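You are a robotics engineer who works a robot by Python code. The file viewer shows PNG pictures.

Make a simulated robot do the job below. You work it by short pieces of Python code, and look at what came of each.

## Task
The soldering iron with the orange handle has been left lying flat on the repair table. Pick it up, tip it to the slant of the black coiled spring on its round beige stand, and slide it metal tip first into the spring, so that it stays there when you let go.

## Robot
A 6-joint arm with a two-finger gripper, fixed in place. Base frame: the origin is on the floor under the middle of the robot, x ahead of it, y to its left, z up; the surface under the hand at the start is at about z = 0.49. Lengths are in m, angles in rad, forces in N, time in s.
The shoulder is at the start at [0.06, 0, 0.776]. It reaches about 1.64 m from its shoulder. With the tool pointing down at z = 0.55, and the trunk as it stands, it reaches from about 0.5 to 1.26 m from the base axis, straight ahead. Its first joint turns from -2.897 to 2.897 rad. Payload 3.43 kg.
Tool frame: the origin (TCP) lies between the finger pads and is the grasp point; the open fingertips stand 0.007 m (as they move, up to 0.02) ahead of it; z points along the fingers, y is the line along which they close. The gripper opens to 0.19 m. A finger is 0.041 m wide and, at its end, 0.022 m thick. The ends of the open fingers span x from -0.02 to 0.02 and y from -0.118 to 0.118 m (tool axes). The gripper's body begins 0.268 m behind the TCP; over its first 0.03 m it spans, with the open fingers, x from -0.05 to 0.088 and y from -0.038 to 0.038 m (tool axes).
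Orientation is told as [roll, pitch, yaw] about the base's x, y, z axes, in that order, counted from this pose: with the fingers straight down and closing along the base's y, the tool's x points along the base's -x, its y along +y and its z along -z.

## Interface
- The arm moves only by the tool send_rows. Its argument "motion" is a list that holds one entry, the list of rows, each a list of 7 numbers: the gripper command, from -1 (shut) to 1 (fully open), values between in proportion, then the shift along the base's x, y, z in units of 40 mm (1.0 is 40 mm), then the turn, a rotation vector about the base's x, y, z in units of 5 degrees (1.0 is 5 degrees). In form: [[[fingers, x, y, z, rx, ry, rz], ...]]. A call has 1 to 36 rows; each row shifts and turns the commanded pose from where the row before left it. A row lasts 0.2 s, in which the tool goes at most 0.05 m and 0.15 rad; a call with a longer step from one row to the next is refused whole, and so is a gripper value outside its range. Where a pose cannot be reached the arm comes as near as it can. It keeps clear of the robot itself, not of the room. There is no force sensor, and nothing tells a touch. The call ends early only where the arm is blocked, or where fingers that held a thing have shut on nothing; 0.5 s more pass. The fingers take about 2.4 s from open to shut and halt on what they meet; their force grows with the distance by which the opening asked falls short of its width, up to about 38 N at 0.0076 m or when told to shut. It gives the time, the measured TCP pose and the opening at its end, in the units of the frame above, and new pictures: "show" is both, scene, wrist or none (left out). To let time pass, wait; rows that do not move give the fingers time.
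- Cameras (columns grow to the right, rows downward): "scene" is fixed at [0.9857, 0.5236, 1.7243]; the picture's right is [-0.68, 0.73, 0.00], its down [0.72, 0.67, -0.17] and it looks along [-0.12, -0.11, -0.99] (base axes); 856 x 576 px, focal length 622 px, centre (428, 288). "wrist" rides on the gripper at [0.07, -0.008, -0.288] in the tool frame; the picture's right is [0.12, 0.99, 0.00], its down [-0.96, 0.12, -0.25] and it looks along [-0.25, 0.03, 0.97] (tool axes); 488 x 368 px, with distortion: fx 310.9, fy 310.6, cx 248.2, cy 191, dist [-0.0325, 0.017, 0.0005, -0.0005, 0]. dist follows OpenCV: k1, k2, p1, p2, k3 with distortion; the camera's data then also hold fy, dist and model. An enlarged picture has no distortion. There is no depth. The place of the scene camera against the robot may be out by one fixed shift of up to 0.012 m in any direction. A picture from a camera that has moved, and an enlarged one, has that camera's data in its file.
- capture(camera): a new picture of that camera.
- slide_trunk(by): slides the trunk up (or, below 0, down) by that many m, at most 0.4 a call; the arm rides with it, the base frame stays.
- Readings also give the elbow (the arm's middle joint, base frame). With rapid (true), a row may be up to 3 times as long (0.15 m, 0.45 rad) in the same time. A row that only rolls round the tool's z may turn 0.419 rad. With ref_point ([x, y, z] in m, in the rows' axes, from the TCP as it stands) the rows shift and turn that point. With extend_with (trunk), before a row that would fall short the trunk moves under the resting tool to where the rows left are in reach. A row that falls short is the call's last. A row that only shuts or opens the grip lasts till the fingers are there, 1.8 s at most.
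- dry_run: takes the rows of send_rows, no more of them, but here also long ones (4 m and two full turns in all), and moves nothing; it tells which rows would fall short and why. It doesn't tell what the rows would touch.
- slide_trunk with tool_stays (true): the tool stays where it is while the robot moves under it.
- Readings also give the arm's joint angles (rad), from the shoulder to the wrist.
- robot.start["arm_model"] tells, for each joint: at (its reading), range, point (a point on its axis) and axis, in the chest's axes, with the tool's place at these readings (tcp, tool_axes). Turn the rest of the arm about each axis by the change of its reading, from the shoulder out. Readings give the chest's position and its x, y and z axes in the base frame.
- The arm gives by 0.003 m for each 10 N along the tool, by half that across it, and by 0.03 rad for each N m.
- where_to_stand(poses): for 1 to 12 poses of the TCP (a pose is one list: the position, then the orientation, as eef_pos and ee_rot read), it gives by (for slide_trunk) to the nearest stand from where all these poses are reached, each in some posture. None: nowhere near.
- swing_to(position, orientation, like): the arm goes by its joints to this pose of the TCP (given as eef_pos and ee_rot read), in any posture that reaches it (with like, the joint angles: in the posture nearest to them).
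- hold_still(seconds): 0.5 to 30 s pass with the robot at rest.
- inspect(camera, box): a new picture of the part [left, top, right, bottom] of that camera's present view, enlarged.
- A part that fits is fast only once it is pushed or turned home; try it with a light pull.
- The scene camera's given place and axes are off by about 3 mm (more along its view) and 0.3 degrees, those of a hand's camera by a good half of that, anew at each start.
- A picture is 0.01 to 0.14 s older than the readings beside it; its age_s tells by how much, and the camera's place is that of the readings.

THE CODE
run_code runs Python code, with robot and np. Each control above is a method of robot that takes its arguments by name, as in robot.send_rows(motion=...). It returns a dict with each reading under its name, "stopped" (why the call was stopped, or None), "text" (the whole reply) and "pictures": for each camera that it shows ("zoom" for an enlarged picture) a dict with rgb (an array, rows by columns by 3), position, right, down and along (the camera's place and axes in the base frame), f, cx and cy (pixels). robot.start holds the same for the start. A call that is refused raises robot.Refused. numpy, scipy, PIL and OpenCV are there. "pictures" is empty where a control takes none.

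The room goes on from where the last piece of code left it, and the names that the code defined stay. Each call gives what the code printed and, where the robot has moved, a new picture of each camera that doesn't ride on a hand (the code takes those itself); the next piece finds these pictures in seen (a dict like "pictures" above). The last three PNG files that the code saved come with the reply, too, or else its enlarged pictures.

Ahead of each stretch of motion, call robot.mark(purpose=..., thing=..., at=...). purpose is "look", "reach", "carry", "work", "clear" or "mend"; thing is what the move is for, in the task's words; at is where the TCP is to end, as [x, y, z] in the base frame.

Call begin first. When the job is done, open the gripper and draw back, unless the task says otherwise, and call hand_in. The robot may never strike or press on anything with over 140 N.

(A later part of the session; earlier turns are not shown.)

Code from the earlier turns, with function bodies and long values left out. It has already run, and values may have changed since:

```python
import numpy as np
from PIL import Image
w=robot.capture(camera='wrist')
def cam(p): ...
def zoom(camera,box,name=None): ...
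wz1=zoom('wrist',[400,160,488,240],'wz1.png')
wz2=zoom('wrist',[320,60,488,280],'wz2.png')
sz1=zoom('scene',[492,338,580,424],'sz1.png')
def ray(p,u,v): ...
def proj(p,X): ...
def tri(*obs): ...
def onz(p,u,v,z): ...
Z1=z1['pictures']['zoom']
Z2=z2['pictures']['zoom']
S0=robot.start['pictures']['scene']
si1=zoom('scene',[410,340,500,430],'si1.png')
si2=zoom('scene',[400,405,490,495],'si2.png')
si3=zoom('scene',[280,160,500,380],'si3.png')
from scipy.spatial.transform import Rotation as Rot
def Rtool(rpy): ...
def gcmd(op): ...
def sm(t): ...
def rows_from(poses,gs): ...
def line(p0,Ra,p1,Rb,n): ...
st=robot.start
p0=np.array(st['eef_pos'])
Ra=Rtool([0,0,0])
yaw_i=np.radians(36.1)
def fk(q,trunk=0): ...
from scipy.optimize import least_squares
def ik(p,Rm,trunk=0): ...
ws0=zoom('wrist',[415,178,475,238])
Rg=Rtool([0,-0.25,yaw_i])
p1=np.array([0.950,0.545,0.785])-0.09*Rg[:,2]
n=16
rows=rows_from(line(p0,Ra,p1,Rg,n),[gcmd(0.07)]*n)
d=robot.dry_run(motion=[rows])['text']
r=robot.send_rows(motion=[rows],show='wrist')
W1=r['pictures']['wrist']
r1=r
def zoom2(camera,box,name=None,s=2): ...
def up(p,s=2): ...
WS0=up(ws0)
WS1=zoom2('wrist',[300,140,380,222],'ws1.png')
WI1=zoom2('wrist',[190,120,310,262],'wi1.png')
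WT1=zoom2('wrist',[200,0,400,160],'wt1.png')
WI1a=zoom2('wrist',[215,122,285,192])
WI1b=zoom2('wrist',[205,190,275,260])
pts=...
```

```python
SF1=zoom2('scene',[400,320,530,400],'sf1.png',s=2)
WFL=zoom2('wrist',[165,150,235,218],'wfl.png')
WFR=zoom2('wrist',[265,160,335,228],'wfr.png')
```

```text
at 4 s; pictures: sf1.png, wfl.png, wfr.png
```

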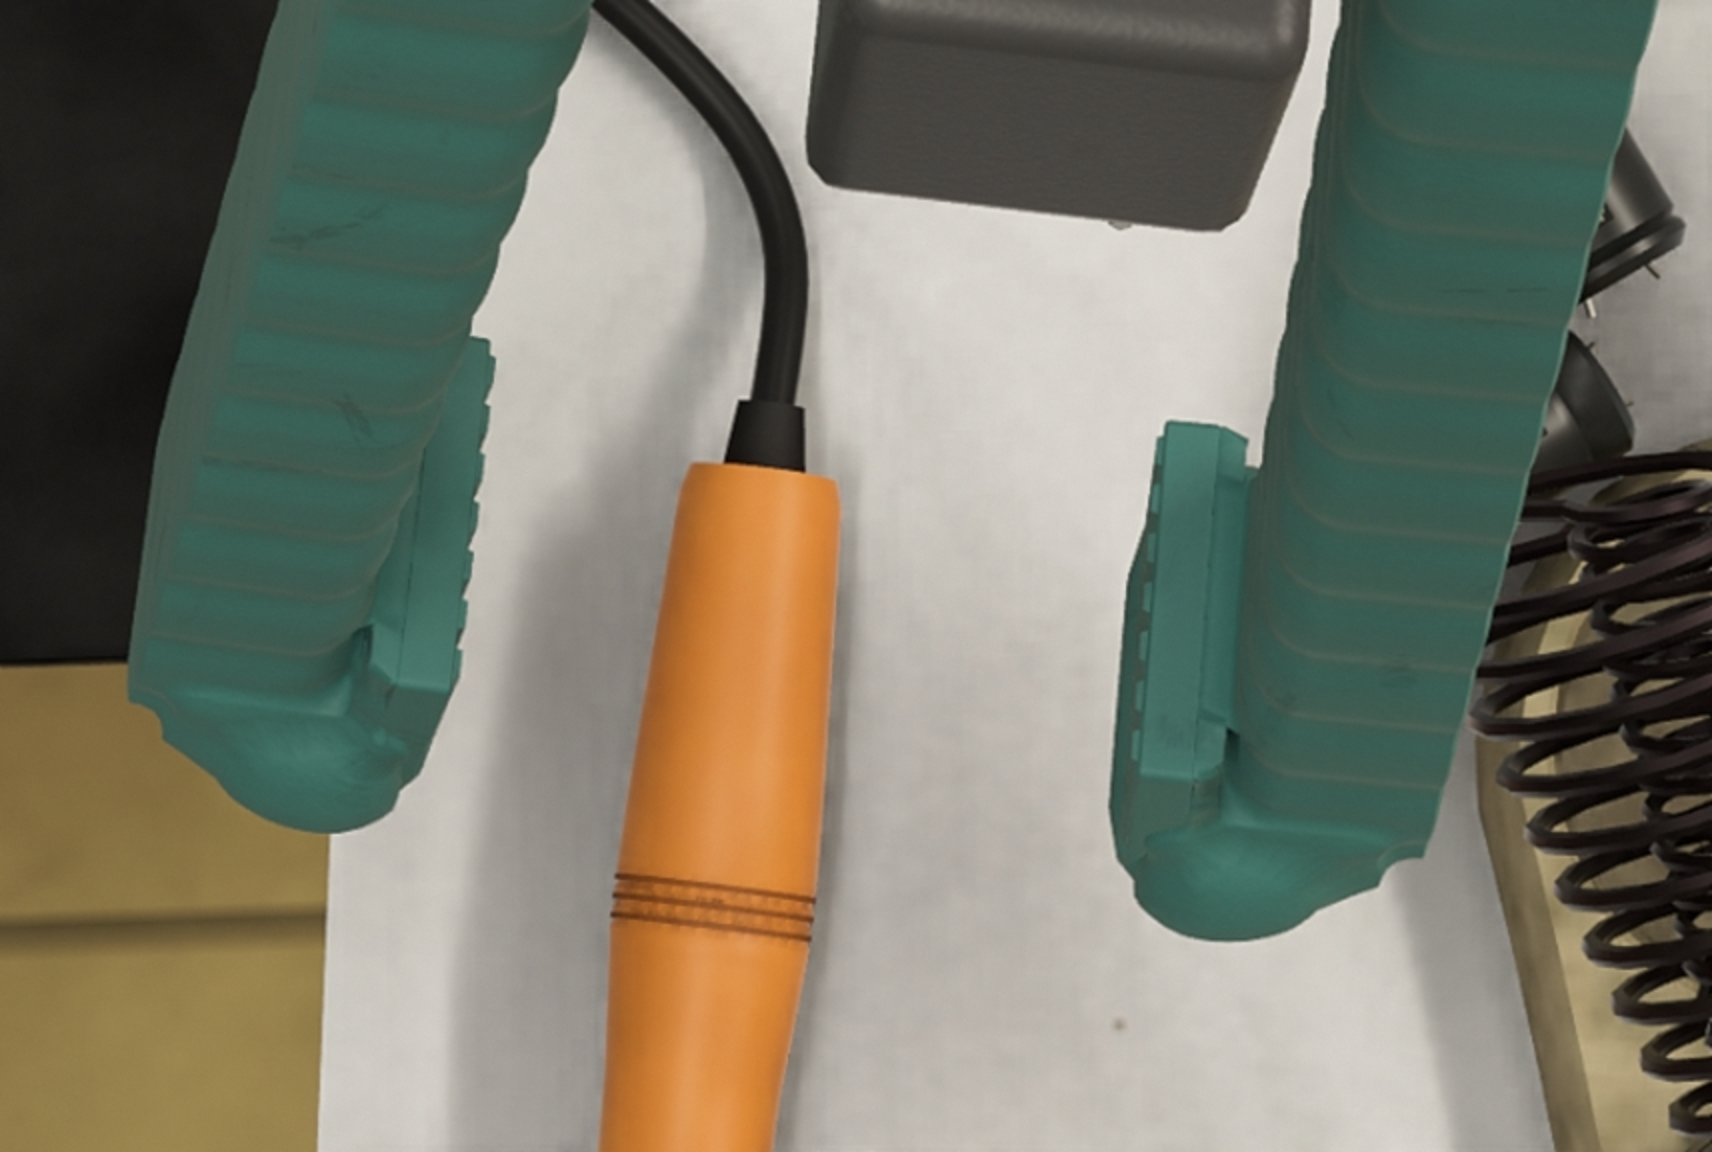

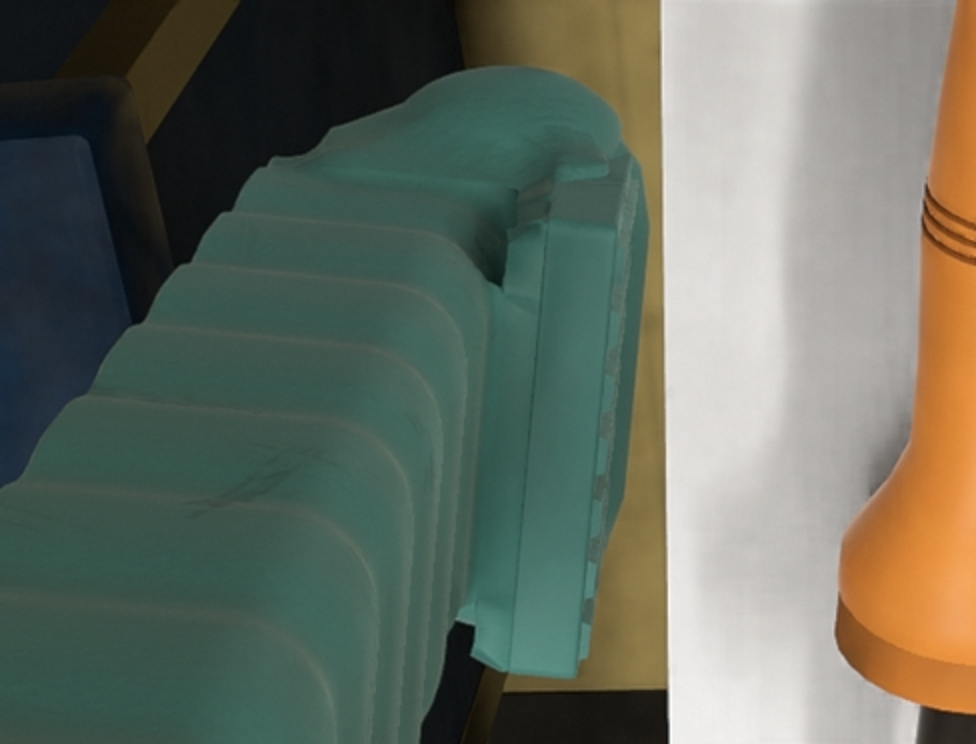

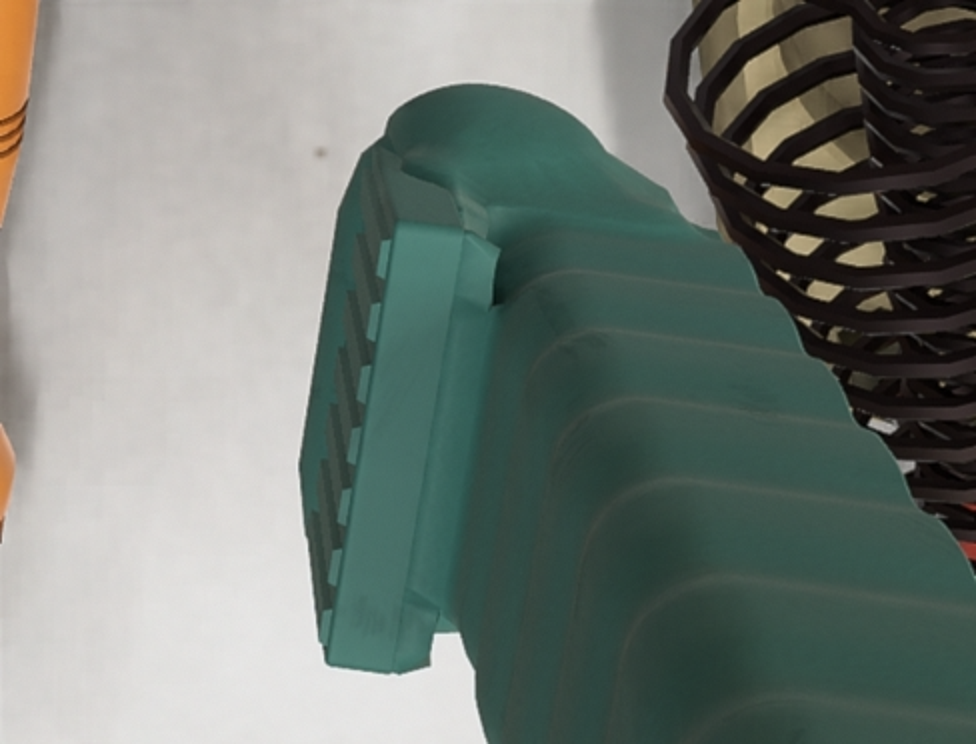

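```python
import cv2
# tile both cameras at present pose
def tiles(camera,xs,ys,w,h):
    return [robot.inspect(camera=camera,box=[x,y,x+w,y+h])['pictures']['zoom'] for x in xs for y in ys]
TS=tiles('scene',[410,530,656],[240,340,440],200,135)
TW1=tiles('wrist',[210,290,368],[0,70,140,210,276],120,91)
TW0=[wz1,wz2,ws0]
def gray(p): return cv2.cvtColor(p['rgb'],cv2.COLOR_RGB2GRAY).astype(np.float32)
def patch(p,X,half,res):
    g=np.arange(-half,half+1)*res
    P=np.stack(list(np.meshgrid(g,g))+[np.zeros((len(g),len(g)))],-1)+X
    uv=proj(p,P)-0.5
    h,w_=p['rgb'].shape[:2]
    if uv.min()<0 or uv[...,0].max()>w_-1 or uv[...,1].max()>h-1: return None
    if '_g' not in p: p['_g']=gray(p)
    return cv2.remap(p['_g'],uv[...,0].astype(np.float32),uv[...,1].astype(np.float32),cv2.INTER_LINEAR)
def match(ps,u,v,targets,res=0.0004,half=14,sr=14,thr=0.88):
    best=None
    for z in np.arange(0.75,0.82,0.01):
        X=onz(ps,u,v,z);a=patch(ps,X,half,res)
        if a is None: return None
        a=cv2.GaussianBlur(a,(0,0),1.0)
        for t in targets:
            b=patch(t,X,half+sr,res)
            if b is None: continue
            m=cv2.matchTemplate(cv2.GaussianBlur(b,(0,0),1.0),a,cv2.TM_CCOEFF_NORMED)
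            j,i=np.unravel_index(m.argmax(),m.shape)
            if min(i,j)==0 or max(i,j)==2*sr: continue
            if best is None or m[j,i]>best[0]:
                di=0.5*(m[j,i-1]-m[j,i+1])/(m[j,i-1]-2*m[j,i]+m[j,i+1]);dj=0.5*(m[j-1,i]-m[j+1,i])/(m[j-1,i]-2*m[j,i]+m[j+1,i])
                best=(m[j,i],t,proj(t,X+np.array([(i+di-sr)*res,(j+dj-sr)*res,0])))
    return best if best and best[0]>thr else None
tracks=[];used=[]
for ps in [Z1]+TS:
    c=cv2.goodFeaturesToTrack(cv2.GaussianBlur(gray(ps),(0,0),1.2),120,0.03,18,blockSize=9)
    for u,v in c[:,0]+0.5:
        X=onz(ps,u,v,0.77)
        if any(np.linalg.norm(X-Y)<0.008 for Y in used): continue
        m1=match(ps,u,v,TW1);m0=match(ps,u,v,TW0)
        if m1 or m0:
            used.append(X);tr={'s':(ps,u,v)}
            if m1: tr['w1']=(m1[1],*m1[2])
            if m0: tr['w0']=(m0[1],*m0[2])
            tr['q']=min(m[0] for m in (m0,m1) if m)
            tracks.append(tr)
print(len(tracks),sum('w1' in t and 'w0' in t for t in tracks),sum('w1' in t for t in tracks))
im=S0['rgb'].copy()
for t in tracks:
    uv=proj(S0,onz(*t['s'],0.77));cv2.circle(im,tuple(int(x) for x in uv),2,(255,0,0) if len(t)==4 else (0,0,255),-1)
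Image.fromarray(im[220:,400:]).resize((912,712)).save('m.png')
```

```text
106 25 63
at 4 s; pictures: m.png
```

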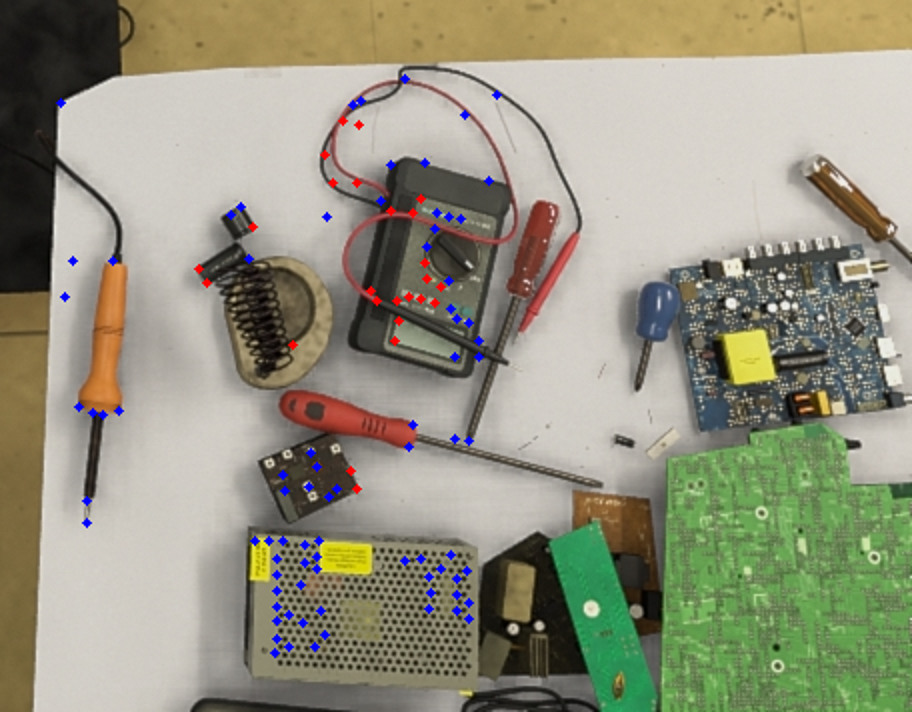

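```python
W0=w['pictures']['wrist']
def CR(p):
    M=np.stack([p['right'],p['down'],p['along']],1);U,_,V=np.linalg.svd(M);return U@V
def nrm(p,u,v):
    if 'dist' in p:
        K=np.array([[p['f'],0,p['cx']],[0,p['fy'],p['cy']],[0,0,1]])
        return cv2.undistortPoints(np.array([[[u,v]]],float),K,p['dist'])[0,0]
    return np.array([(u-p['cx'])/p['f'],(v-p['cy'])/p['f']])
# mount from the readings
def toolpose(r): return np.array(r['eef_pos']),Rtool(r['ee_rot'])
for r_,W in ((st,W0),(r1,W1)):
    P,Q=toolpose(r_);print(Q.T@(W['position']-P),Rot.from_matrix(Q.T@CR(W)).as_rotvec())
Rm_=Rot.from_matrix([toolpose(r_)[1].T@CR(W) for r_,W in ((st,W0),(r1,W1))]).mean().as_matrix()
views={'w0':(np.array(st['eef_pos']),CR(W0)@Rm_.T),'w1':(np.array(r1['eef_pos']),CR(W1)@Rm_.T)}
tm_=np.mean([views[k][1].T@(W['position']-views[k][0]) for k,W in (('w0',W0),('w1',W1))],0);print(tm_)
man={
'speck':dict(w1=(WFR,320.5,152.5),w0=(WS0,51,516),s=(SF1,1119,1025)),
'speck2':dict(w1=(WT1,918,457),s=(Z2,578,70)),
'kink':dict(w1=(WS1,291,141),w0=(WS0,259,303),s=(sz1,243,118)),
'blob':dict(w1=(WS1,693,669),w0=(WS0,779,432),s=(Z1,594,361)),
'corner':dict(w1=(WT1,91,59),s=(si3,532,292)),
'tip':dict(w1=(WI1,422,708),s=(si2,415,494)),
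'switch':dict(w0=(W0,214.5,174.5),s=(si3,186,175)),
'pinkc':dict(w0=(W0,40.5,161),s=(S0,116,75)),
'pb':dict(w0=(wz2,134,57),s=(si3,605,121)),
'b1':dict(w0=(WS0,920,508),s=(Z1,624,415)),'b2':dict(w0=(WS0,744,635),s=(Z1,554,424)),'b3':dict(w0=(WS0,692,704),s=(Z1,528,436)),
}
# pad corners: (sx,sy,outer)
padobs=[((1,1,0),(WFR,397,222),(SF1,1166,422)),((1,1,1),(WFR,464,229),(SF1,1218,425)),((-1,1,0),(WFR,329,665),(SF1,1140,776)),((-1,1,1),(WFR,394,673),(SF1,1193,780)),
((-1,-1,0),(WFL,577,677),(SF1,451,688)),((-1,-1,1),(WFL,510,672),(SF1,398,684)),((1,-1,0),(WFL,616,228),(SF1,489,340))]
def rv(x): return Rot.from_rotvec(x).as_matrix()
def unpack(x):
    cams={'s':(S0['position']+x[0:3],rv(x[3:6])@CR(S0))};tools={}
    tm=tm_+x[6:9];Rm=rv(x[9:12])@Rm_
    for i,(k,(P,Q)) in enumerate(views.items()):
        e=x[17+6*i:23+6*i];P2=P+e[:3];Q2=rv(e[3:])@Q;tools[k]=(P2,Q2);cams[k]=(P2+Q2@tm,Q2@Rm)
    return cams,tools,(tm,Rm)
def pj(c,X):
    d=c[1].T@(X-c[0]);return d[:2]/d[2]
def trin(cams,ob):
    A=np.zeros((3,3));b=np.zeros(3)
    for k,n_,s_ in ob:
        o=cams[k][0];d=cams[k][1]@np.r_[n_,1];d/=np.linalg.norm(d);M=(np.eye(3)-np.outer(d,d))/(s_*(o[2]-0.78))**2;A+=M;b+=M@o
    return np.linalg.solve(A,b)
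def mk(t,px): return [(k,nrm(*o),px/o[0]['f']*(1 if o[0]['rgb'].shape[1] in (488,856) else 2)) for k,o in t.items() if k!='q']
def solveBA(obs,x0=None,loss='cauchy'):
    sig=np.r_[[.006]*3,[.004]*3,[.0015]*3,[.0025]*3,[1]*5,([.0006]*3+[.0015]*3)*len(views)]
    def f(x):
        cams,tools,_=unpack(x);res=[]
        for ob in obs:
            X=trin(cams,ob)
            e=np.concatenate([(pj(cams[k],X)-n_)/s_ for k,n_,s_ in ob]);q=e@e+1e-9
            res.append(e*np.sqrt(4*np.log1p(q/4)/q) if loss=='cauchy' else e)
        a,b,t,c,c2=x[12:17]+[.018,.036,.006,-.02,0]
        for (sx,sy,o),ow,os in padobs:
            X=tools['w1'][0]+tools['w1'][1]@np.array([sx*a,sy*(b+o*t),c+o*c2])
            res+=[(pj(cams['w1'],X)-nrm(*ow))*ow[0]['f']/2.5,(pj(cams['s'],X)-nrm(*os))*os[0]['f']/2.5]
        return np.concatenate(res+[x/sig])
    x=np.zeros(len(sig))
    if x0 is not None: x[:len(x0)]=x0
    s=least_squares(f,x,x_scale=1e-3,max_nfev=40)
    return s
obsM=[mk(t,1.0) for t in man.values()]
s=solveBA(obsM,loss='l2');print(s.cost,s.x)
def resid(cams,ob):
    X=trin(cams,ob);return np.linalg.norm(np.concatenate([(pj(cams[k],X)-n_)/s_ for k,n_,s_ in ob]))
cams,tools,mount=unpack(s.x)
for k,ob in zip(man,obsM): print(k,trin(cams,ob),round(resid(cams,ob),1))
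obsA=[mk(t,0.7) for t in tracks];obsA=[o for o in obsA if resid(cams,o)<4];print(len(obsA))
s=solveBA(obsM+obsA,s.x);print(s.cost,s.x);C=np.linalg.inv(s.jac.T@s.jac);print(np.sqrt(np.diag(C)))
cams,tools,mount=unpack(s.x)
for k,ob in zip(man,obsM): print(k,trin(cams,ob),round(resid(cams,ob),1))
sm_=np.random.default_rng(0).multivariate_normal(s.x,C,100)
print('sd speck rel tool',np.std([trin(unpack(x)[0],obsM[0])-unpack(x)[1]['w1'][0] for x in sm_],0))
```

```text
[ 0.0686 -0.0092 -0.2877] [-0.203  -0.181   1.4419]
[ 0.0701 -0.0081 -0.2866] [-0.2044 -0.1808  1.443 ]
[ 0.0694 -0.0086 -0.2872]
5.589545352752432 [ 0.0046  0.0013  0.0015  0.0009  0.0001 -0.003   0.0012 -0.0006 -0.0002
  0.0009  0.0002  0.0009  0.0006 -0.0014 -0.0007 -0.0063 -0.0004  0.0002
  0.     -0.      0.     -0.      0.0001 -0.0002 -0.0001  0.     -0.0001
 -0.0005  0.    ]
speck [0.9325 0.5925 0.7502] 0.6
speck2 [0.7724 0.6152 0.7497] 0.4
kink [0.8726 0.5758 0.82  ] 1.0
blob [0.8943 0.7011 0.776 ] 0.6
corner [0.8491 0.399  0.7512] 0.3
tip [1.0719 0.6319 0.7661] 0.1
switch [0.929  0.1177 0.5316] 0.4
pinkc [ 0.9539 -0.4042  0.5068] 0.4
pb [0.6712 0.3137 0.4876] 0.0
b1 [0.9049 0.73   0.7766] 0.7
b2 [0.9325 0.7068 0.7755] 0.0
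b3 [0.9462 0.7007 0.7763] 0.2
85
55.44659122146927 [ 0.0065  0.0022 -0.0001 -0.0002  0.0025 -0.0021  0.0011 -0.0008 -0.0001
  0.0002 -0.0002  0.0006  0.0005 -0.0015 -0.0008 -0.0067 -0.0004 -0.
  0.     -0.      0.0002 -0.0001 -0.0004 -0.     -0.0001  0.     -0.
 -0.0005  0.0008]
[0.002  0.0018 0.002  0.0021 0.0023 0.0016 0.0005 0.0004 0.0014 0.0015
 0.0017 0.0012 0.0001 0.0001 0.0001 0.0018 0.0004 0.0005 0.0006 0.0006
 0.0012 0.0013 0.0011 0.0005 0.0006 0.0006 0.0013 0.0013 0.0011]
speck [0.9322 0.592  0.7519] 0.9
speck2 [0.7726 0.6145 0.7514] 0.0
kink [0.8727 0.5754 0.8212] 1.1
blob [0.8941 0.7002 0.7777] 1.1
corner [0.8494 0.3993 0.754 ] 0.6
tip [1.0711 0.6315 0.7677] 0.1
switch [0.9286 0.1185 0.5343] 0.4
pinkc [ 0.9537 -0.4028  0.5083] 0.2
pb [0.6717 0.3138 0.4921] 0.1
b1 [0.9047 0.7289 0.7787] 0.8
b2 [0.9323 0.7059 0.7775] 0.2
b3 [0.946  0.6998 0.7783] 0.4
sd speck rel tool [0.0004 0.0004 0.0018]
at 4 s; pictures: none, as the robot has not moved
```

```python
xBA=s.x.copy()
def fix(p,k):
    q=dict(p);c,M=cams[k];q['position']=c;q['right'],q['down'],q['along']=M.T;return q
Image.fromarray(WI1a['rgb']).save('a.png');Image.fromarray(WI1b['rgb']).save('b.png')
SI=zoom2('scene',[400,395,500,490],'c.png')
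```

```text
at 4 s; pictures: a.png, b.png, c.png
```

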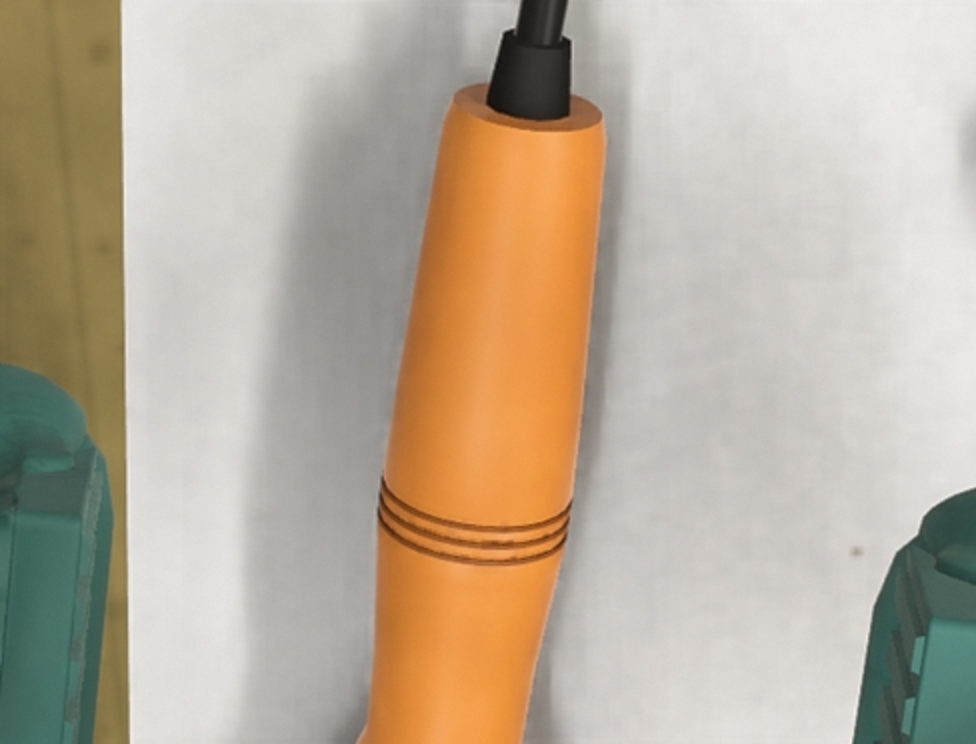

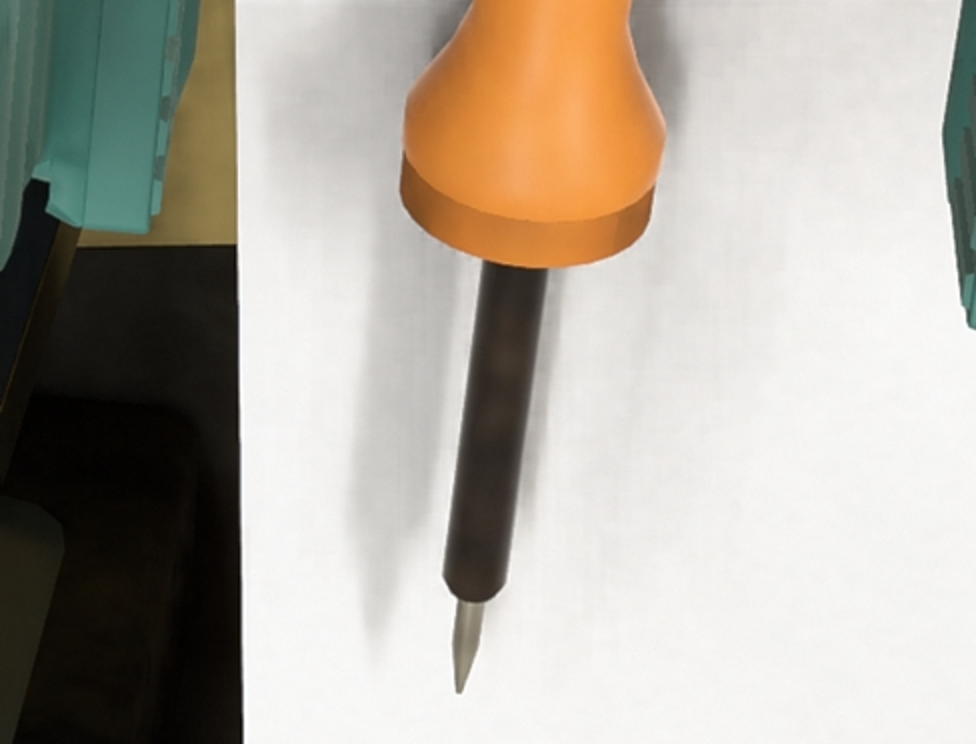

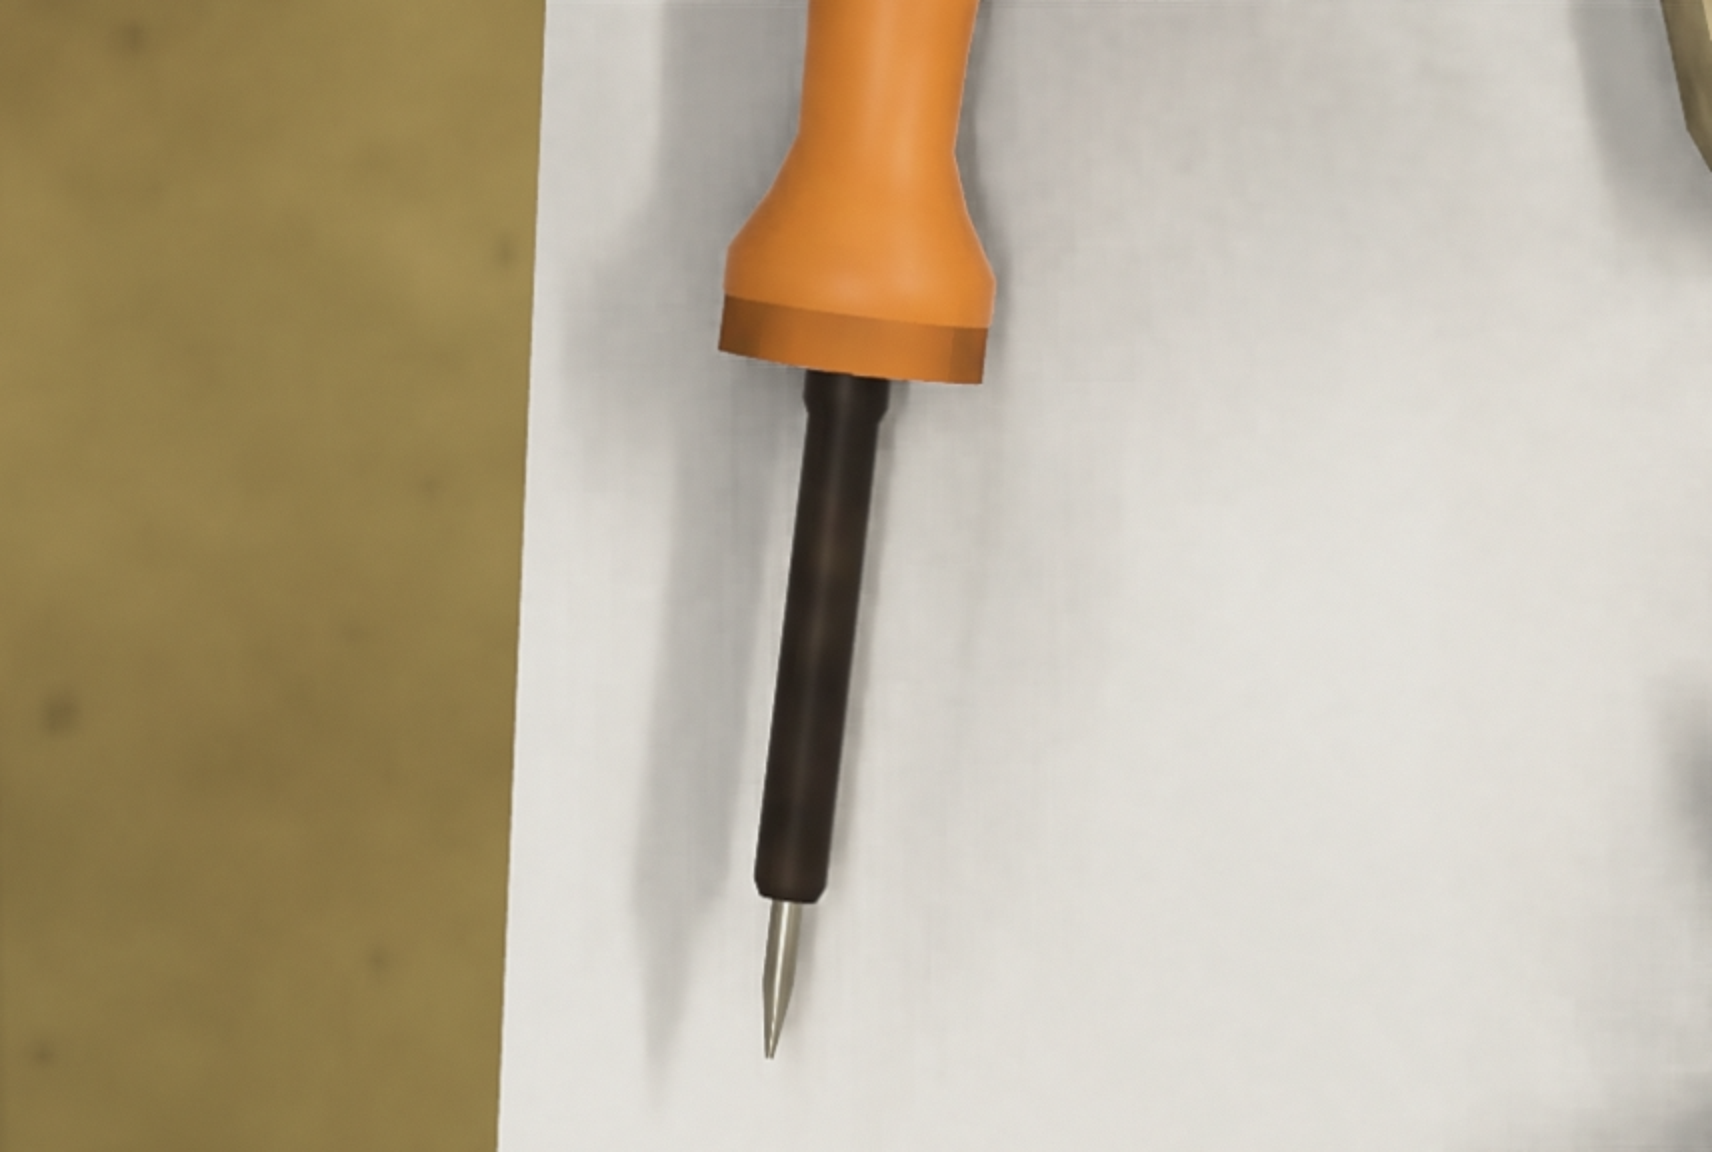

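```python
for n_,a,b in [('rear',(WI1a,528,107),(SF1,762,470)),('mark',(WI1a,495,543),(SF1,712,901)),('relief',(WI1a,537,36),(SF1,771,404)),('tip',(WI1b,459,692),(SI,769,1057)),('collar',(WI1b,525,198),(SI,850,366))]:
    print(n_,tri((fix(a[0],'w1'),*a[1:]),(fix(b[0],'s'),*b[1:])))
def crop(p,box,s,gamma=0.6):
    l,t,r_,b=box;q={k:v for k,v in p.items() if k!='_g'}
    q['rgb']=np.array(Image.fromarray(p['rgb'][t:b,l:r_]).resize((int((r_-l)*s),int((b-t)*s)),Image.BICUBIC))
    q['rgb']=(255*(q['rgb']/255.)**gamma).astype(np.uint8)
    q['f']=p['f']*s;q['cx']=(p['cx']-l)*s;q['cy']=(p['cy']-t)*s;return q
cS=crop(sz1,(220,70,520,490),3);cW1=crop(WS1,(260,50,680,450),2.5);cW0=crop(WS0,(230,140,770,570),2)
for n_,c in zip('abc',(cS,cW1,cW0)): Image.fromarray(c['rgb']).save(n_+'.png')
```

```text
rear (array([0.9142, 0.518 , 0.7691]), [np.float64(0.00015197895185377537), np.float64(0.00015197895185403566)])
mark (array([0.9541, 0.5482, 0.7791]), [np.float64(0.0017091221468381894), np.float64(0.001709122146838332)])
relief (array([0.9077, 0.5135, 0.7675]), [np.float64(3.570582936075492e-05), np.float64(3.570582936063938e-05)])
tip (array([1.0712, 0.6313, 0.7677]), [np.float64(4.534595782302344e-05), np.float64(4.5345957822806394e-05)])
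collar (array([1.0037, 0.5827, 0.768 ]), [np.float64(2.6902045351805376e-06), np.float64(2.690204535014665e-06)])
at 4 s; pictures: a.png, b.png, c.png
```

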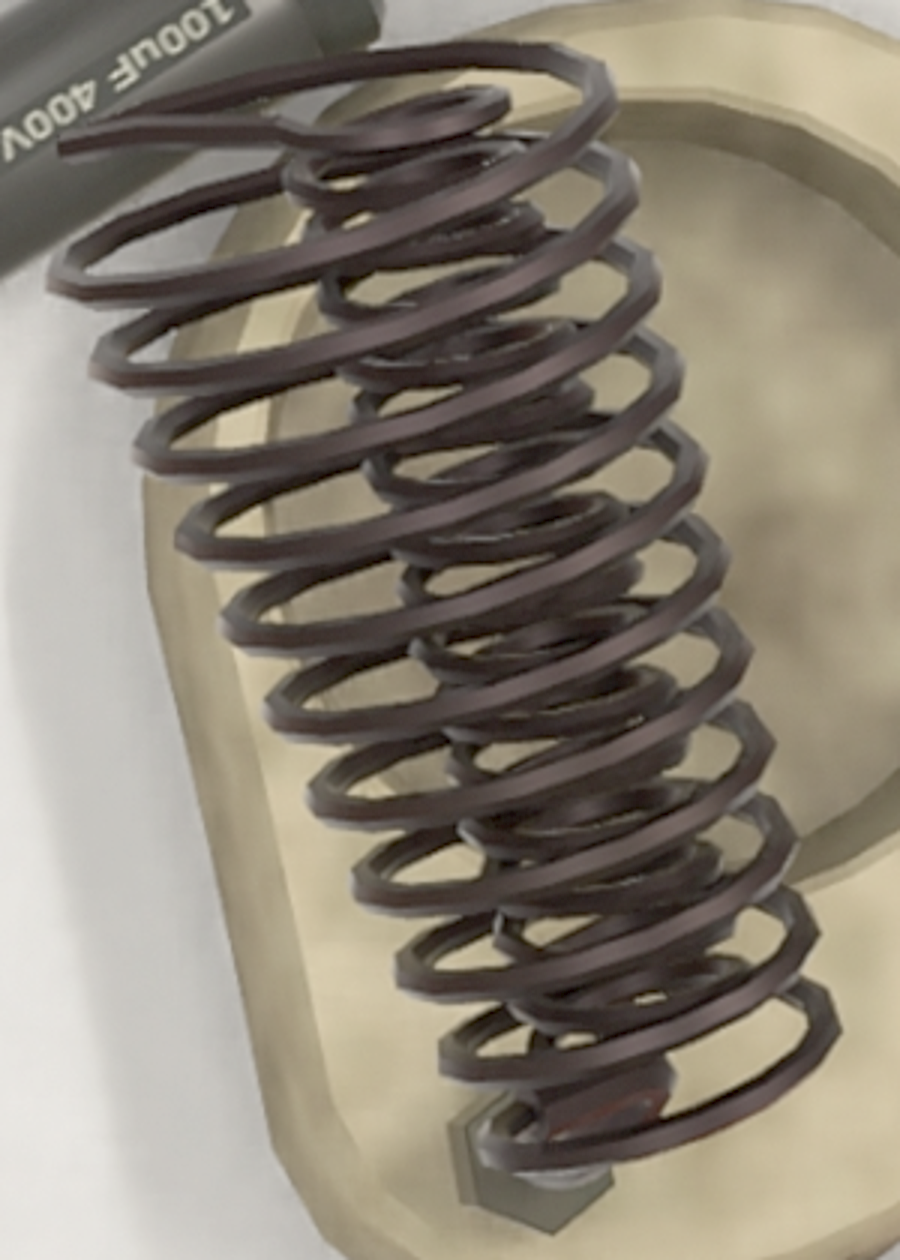

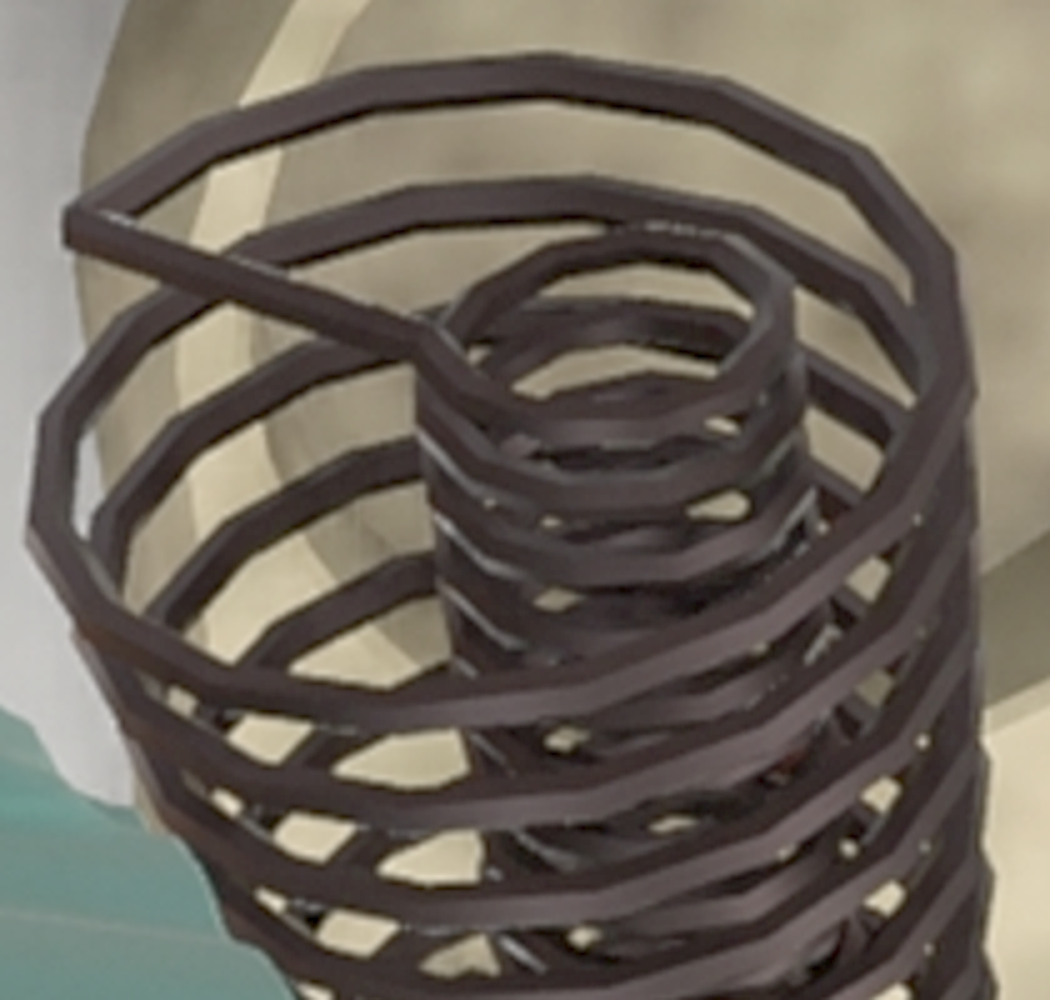

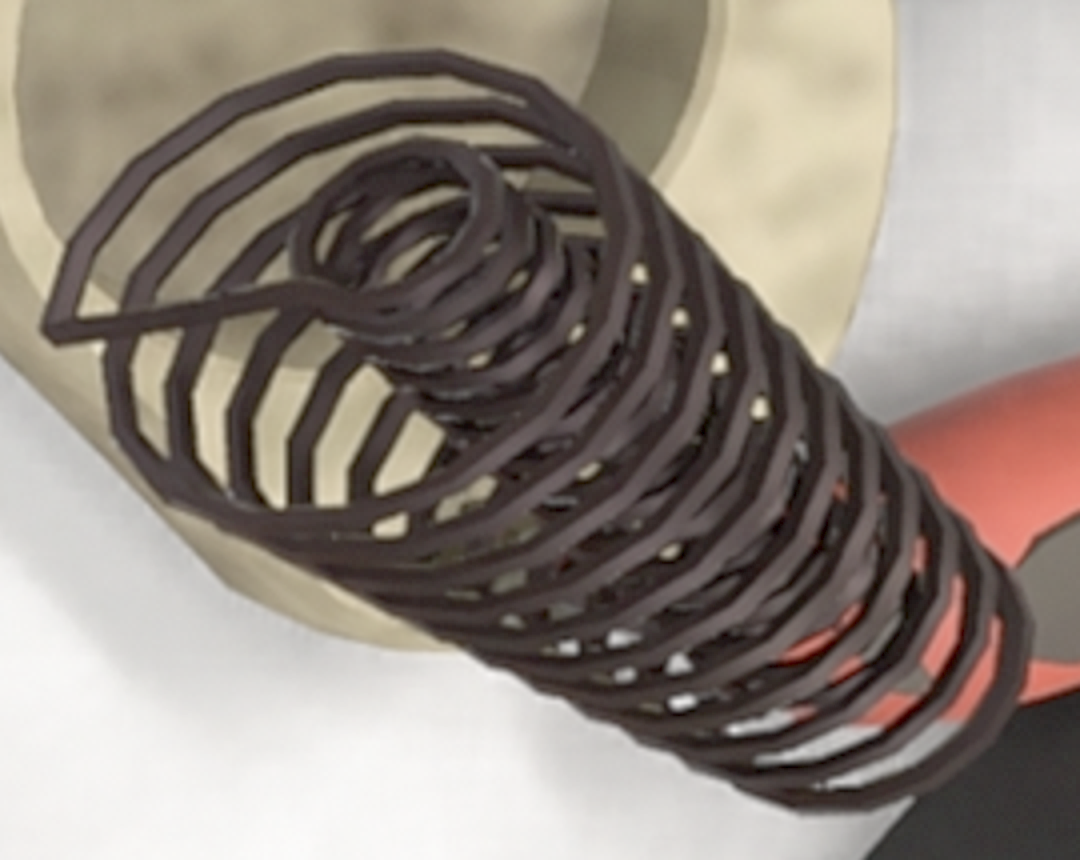

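```python
def frame(yaw,sl):
    a=np.array([np.cos(yaw)*np.cos(sl),np.sin(yaw)*np.cos(sl),-np.sin(sl)]);l=np.array([-np.sin(yaw),np.cos(yaw),0]);return a,l,np.cross(a,l)
def helix(h,t,inner):
    a,l,u=frame(h[3],h[4]);t=np.asarray(t)[...,None]
    if not inner:
        ph=h[8]+2*np.pi*t;return h[:3]+a*h[7]*t+(h[5]+h[6]*t)*(-l*np.cos(ph)-u*np.sin(ph))
    ph=h[11]-2*np.pi*t
    return h[:3]+a*(h[12]+h[10]*t)+l*h[13]+u*h[14]+h[9]*(-l*np.cos(ph)-u*np.sin(ph))
HO=[]
def add(p,k,inner,pl,ts):
    for (u,v),t in zip(pl,ts): HO.append((p,k,inner,np.array([u,v],float),t))
add(cS,'s',0,[(603,90),(625,183),(648,280),(670,370),(695,465),(717,560),(738,650),(760,745),(782,840),(805,932),(827,1027)],0.45+np.arange(11))
add(cS,'s',0,[(62,278),(105,367),(147,452),(190,540),(233,626),(277,713),(320,798),(365,885),(408,972),(452,1058),(493,1145)],0.95+np.arange(11))
add(cS,'s',0,[(65,145),(330,75),(450,57),(330,250),(380,332),(170,288),(200,378),(680,1132),(640,1047),(180,205)],[0,.2,.28,.7,1.7,.8,1.8,10.7,9.7,1.07])
add(cW1,'w1',0,[(80,225),(215,138),(365,88),(545,75),(720,103),(855,170),(932,265),(950,385),(900,500),(775,600),(600,678),(400,707),(225,685),(105,620),(50,530),(58,425),(125,328),(255,255),(420,207),(585,198),(750,228),(870,295)],np.arange(22)/16)
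add(WS1,'w1',0,[(653,612),(635,650),(600,674),(560,683)],[10.47,10.56,10.63,10.7])
add(cW0,'w0',0,[(60,330),(78,250),(140,170),(230,110),(335,70),(440,62),(535,93),(600,155),(622,240),(605,335),(540,425),(445,490),(340,522),(240,520),(160,480),(122,420),(117,345),(140,280),(200,205),(290,150),(390,115),(480,110)],np.arange(22)/16)
add(cW0,'w0',0,[(1018,630),(1005,700),(945,765),(870,797),(800,797)],[10.5,10.58,10.67,10.76,10.85])
add(cW1,'w1',1,[(425,340),(470,395),(560,428),(670,420),(745,372),(778,305),(735,250),(640,240),(545,258),(470,305),(432,380),(470,455),(570,495),(680,485),(765,435),(490,535),(590,565),(700,550)],list(np.arange(15)/10)+[2.1,2.2,2.3])
add(cS,'s',1,[(290,133),(350,138),(430,128),(497,103),(450,98),(380,115),(297,180),(332,295),(365,410),(378,470),(413,590),(425,650),(460,765),(472,825),(508,935)],[0,.15,.3,.5,.65,.8,1,3,5,6,8,9,11,12,14])
add(cS,'s',1,[(532,220),(580,395),(612,510),(630,570),(663,685),(680,745),(710,862)],[2.5,5.5,7.5,8.5,10.5,11.5,13.5])
add(cW0,'w0',1,[(310,295),(380,303),(440,280),(485,225),(485,175),(430,150),(370,168),(320,210),(303,260)],[0.02,.2,.3,.45,.55,.7,.8,.9,1])
def fitH(h0,conc=False):
    F=[(fix(p,k),i,uv,t) for p,k,i,uv,t in HO]
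    def f(h):
        res=[]
        for p,i,uv,t in F:
            ts=t+np.linspace(-.13,.13,131);q=proj(p,helix(h,ts,i));d=q-uv;j=np.clip((d*d).sum(1).argmin(),0,129)
            tg=q[j+1]-q[j];tg/=np.linalg.norm(tg);sc=np.linalg.norm(p['position']-h[:3])/p['f']*1000
            res.append((d[j,0]*tg[1]-d[j,1]*tg[0])*sc)
        return np.r_[res,h[13:15]*(1e5 if conc else 1)]
    s=least_squares(f,h0,x_scale=[1e-3]*3+[.01]*2+[1e-3,1e-4,1e-4,.1,1e-3,1e-4,.1,1e-3,1e-3,1e-3],loss='soft_l1',f_scale=0.3)
    return s.x,np.std(s.fun)
h0=np.r_[0.859,0.589,0.833,1.03,0.3,0.02,-0.0007,0.0067,0.5,0.0075,0.0045,0.3,0,0,0]
F=[(fix(p,k),i,uv,t) for p,k,i,uv,t in HO]
h0=least_squares(lambda h:np.concatenate([proj(p,helix(h,t,i))-uv for p,i,uv,t in F]),h0).x
H,e=fitH(h0);print(H,e,np.degrees(H[3:5]))
Hc,e=fitH(H,True);print(Hc,e,np.degrees(Hc[3:5]))
def draw(p,k,h,name,extra=()):
    q=fix(p,k) if k else p;im=p['rgb'].copy()
    for i,T,c in((0,11,(0,255,0)),(1,16,(255,0,0))):
        cv2.polylines(im,[np.round(proj(q,helix(h,np.linspace(0,T,900),i))).astype(np.int32)],False,c,1,cv2.LINE_AA)
    for E in extra: cv2.polylines(im,[np.round(proj(q,E)).astype(np.int32)],False,(0,128,255),1,cv2.LINE_AA)
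    Image.fromarray(im).save(name)
draw(cS,'s',H,'a.png');draw(WS1,'w1',H,'b.png');draw(cW0,'w0',H,'c.png')
```

```text
[ 0.8619  0.586   0.8352  1.0829  0.2363  0.0209 -0.0007  0.007   0.6376
  0.0078  0.0043  0.2977 -0.0003  0.0053  0.0008] 0.7137635383022145 [62.0452 13.539 ]
[ 0.8613  0.5861  0.8352  1.1025  0.217   0.0213 -0.0008  0.0069  0.6491
  0.0099  0.0045  0.4266  0.0001  0.      0.    ] 1.6960561941091927 [63.1686 12.4337]
at 4 s; pictures: a.png, b.png, c.png
```

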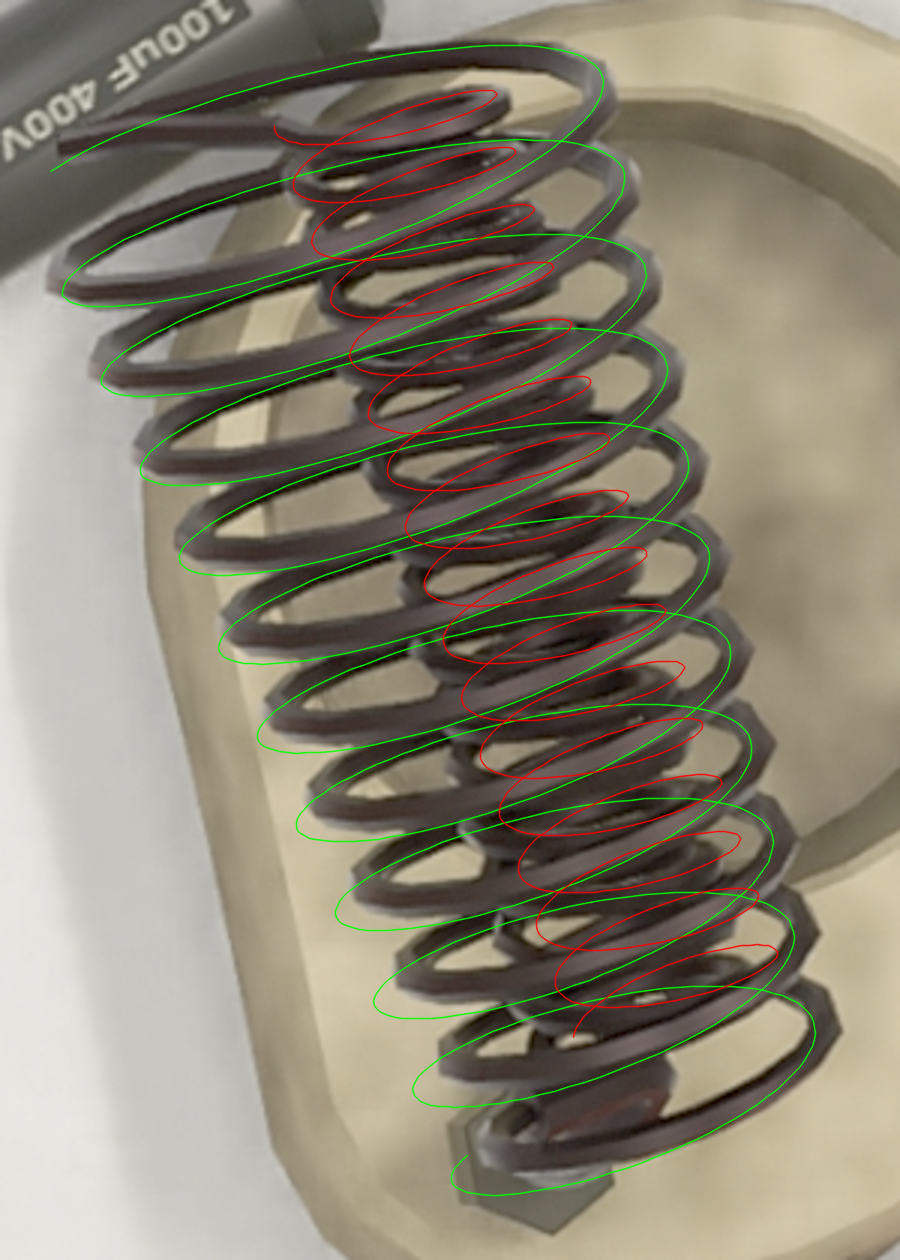

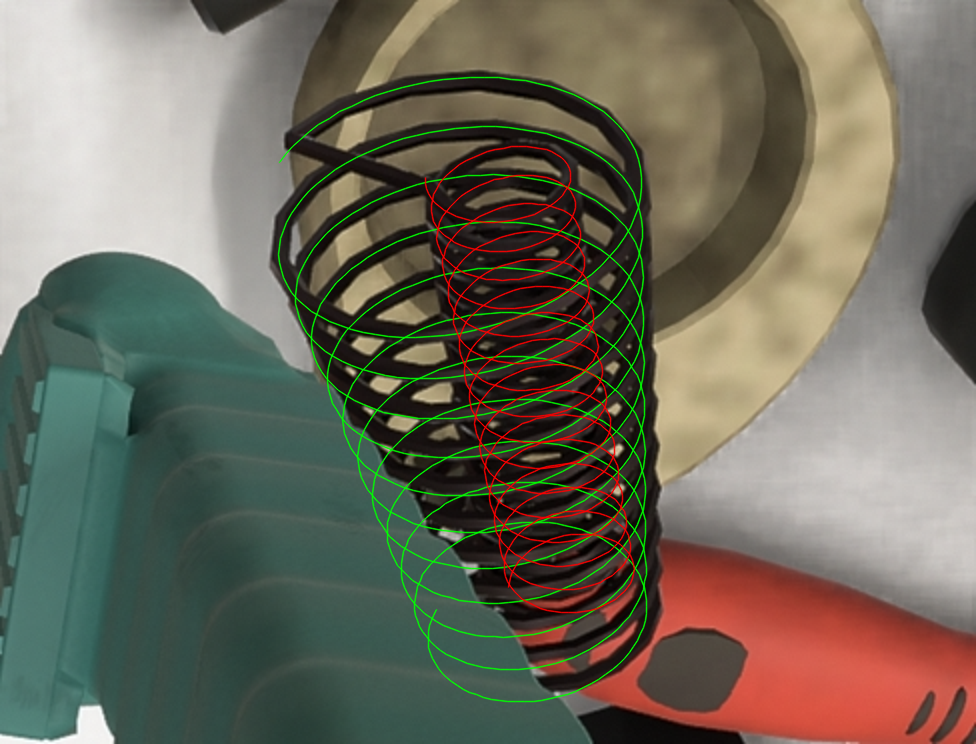

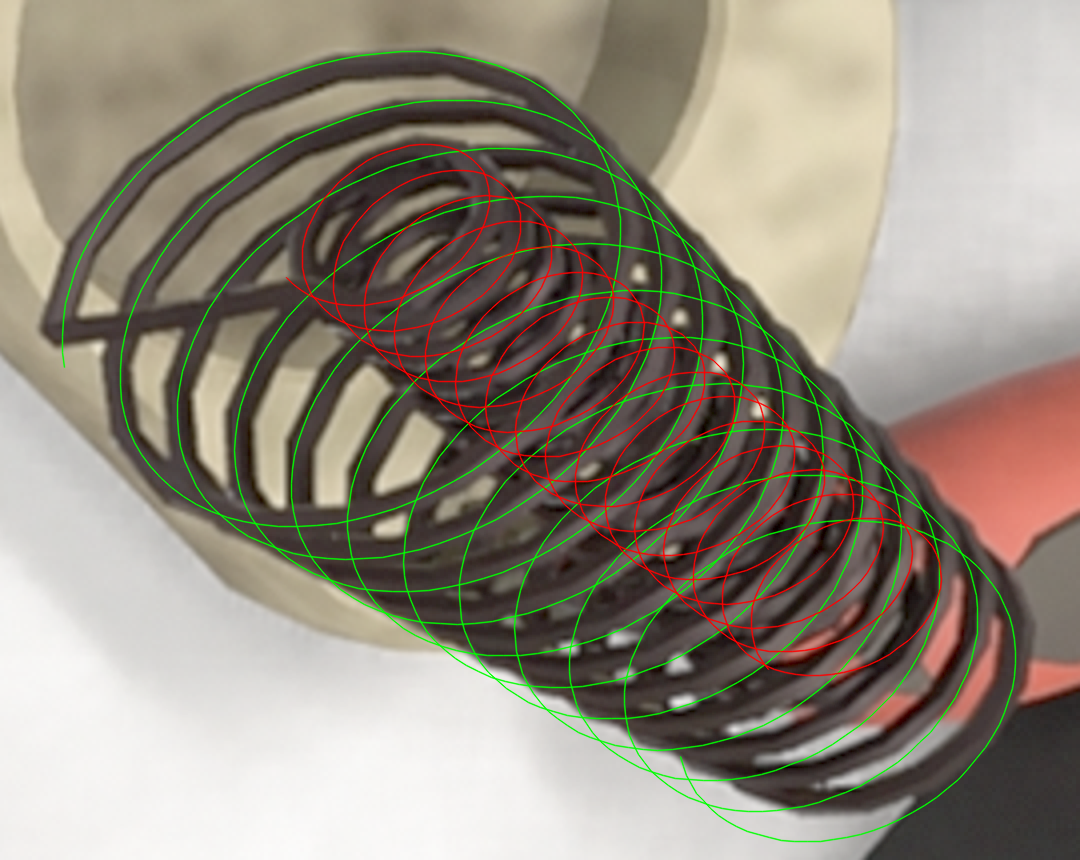

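```python
def helix(h,t,inner):
    a,l,u=frame(h[3],h[4]);t=np.asarray(t)[...,None]
    if not inner:
        ph=h[8]+2*np.pi*t;return h[:3]+a*(h[12]+h[7]*t)+l*(h[13]+h[15]*t)+u*(h[14]+h[16]*t)+(h[5]+h[6]*t)*(-l*np.cos(ph)-u*np.sin(ph))
    ph=h[11]-2*np.pi*t
    return h[:3]+a*(h[10]*t)+h[9]*(-l*np.cos(ph)-u*np.sin(ph))
def fitH(h0):
    F=[(fix(p,k),i,uv,t) for p,k,i,uv,t in HO]
    def f(h):
        res=[]
        for p,i,uv,t in F:
            ts=t+np.linspace(-.15,.15,301);q=proj(p,helix(h,ts,i));d=q-uv;j=np.clip((d*d).sum(1).argmin(),0,299)
            tg=q[j+1]-q[j];tg/=np.linalg.norm(tg);sc=np.linalg.norm(p['position']-h[:3])/p['f']*1000
            res.append((d[j,0]*tg[1]-d[j,1]*tg[0])*sc)
        return np.r_[res,(h[8]-0.7)*10,(h[11]-0.1)*10]
    s=least_squares(f,h0,x_scale=[1e-3]*3+[.01]*2+[1e-3,1e-4,1e-4,.1,1e-3,1e-4,.1,1e-3,1e-3,1e-3,1e-4,1e-4],loss='soft_l1',f_scale=0.3)
    return s.x,np.std(s.fun)
H,e=fitH(np.r_[0.857,0.5885,0.836,1.03,0.26,0.021,-0.0007,0.007,0.7,0.0075,0.0043,0.1,0,-0.005,0,0.0005,0]);print(H*1000,e,np.degrees(H[3:5]))
draw(cS,'s',H,'a.png');draw(WS1,'w1',H,'b.png');draw(cW0,'w0',H,'c.png')
```

```text
[ 856.8961  588.6928  836.0623 1038.2747  243.9637   20.8768   -0.7687
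    6.9187  700.0256    7.6621    4.4074   99.934     0.1852   -6.0668
   -0.2368    0.5578    0.0449] 0.21315879050471143 [59.4888 13.9781]
at 4 s; pictures: a.png, b.png, c.png
```

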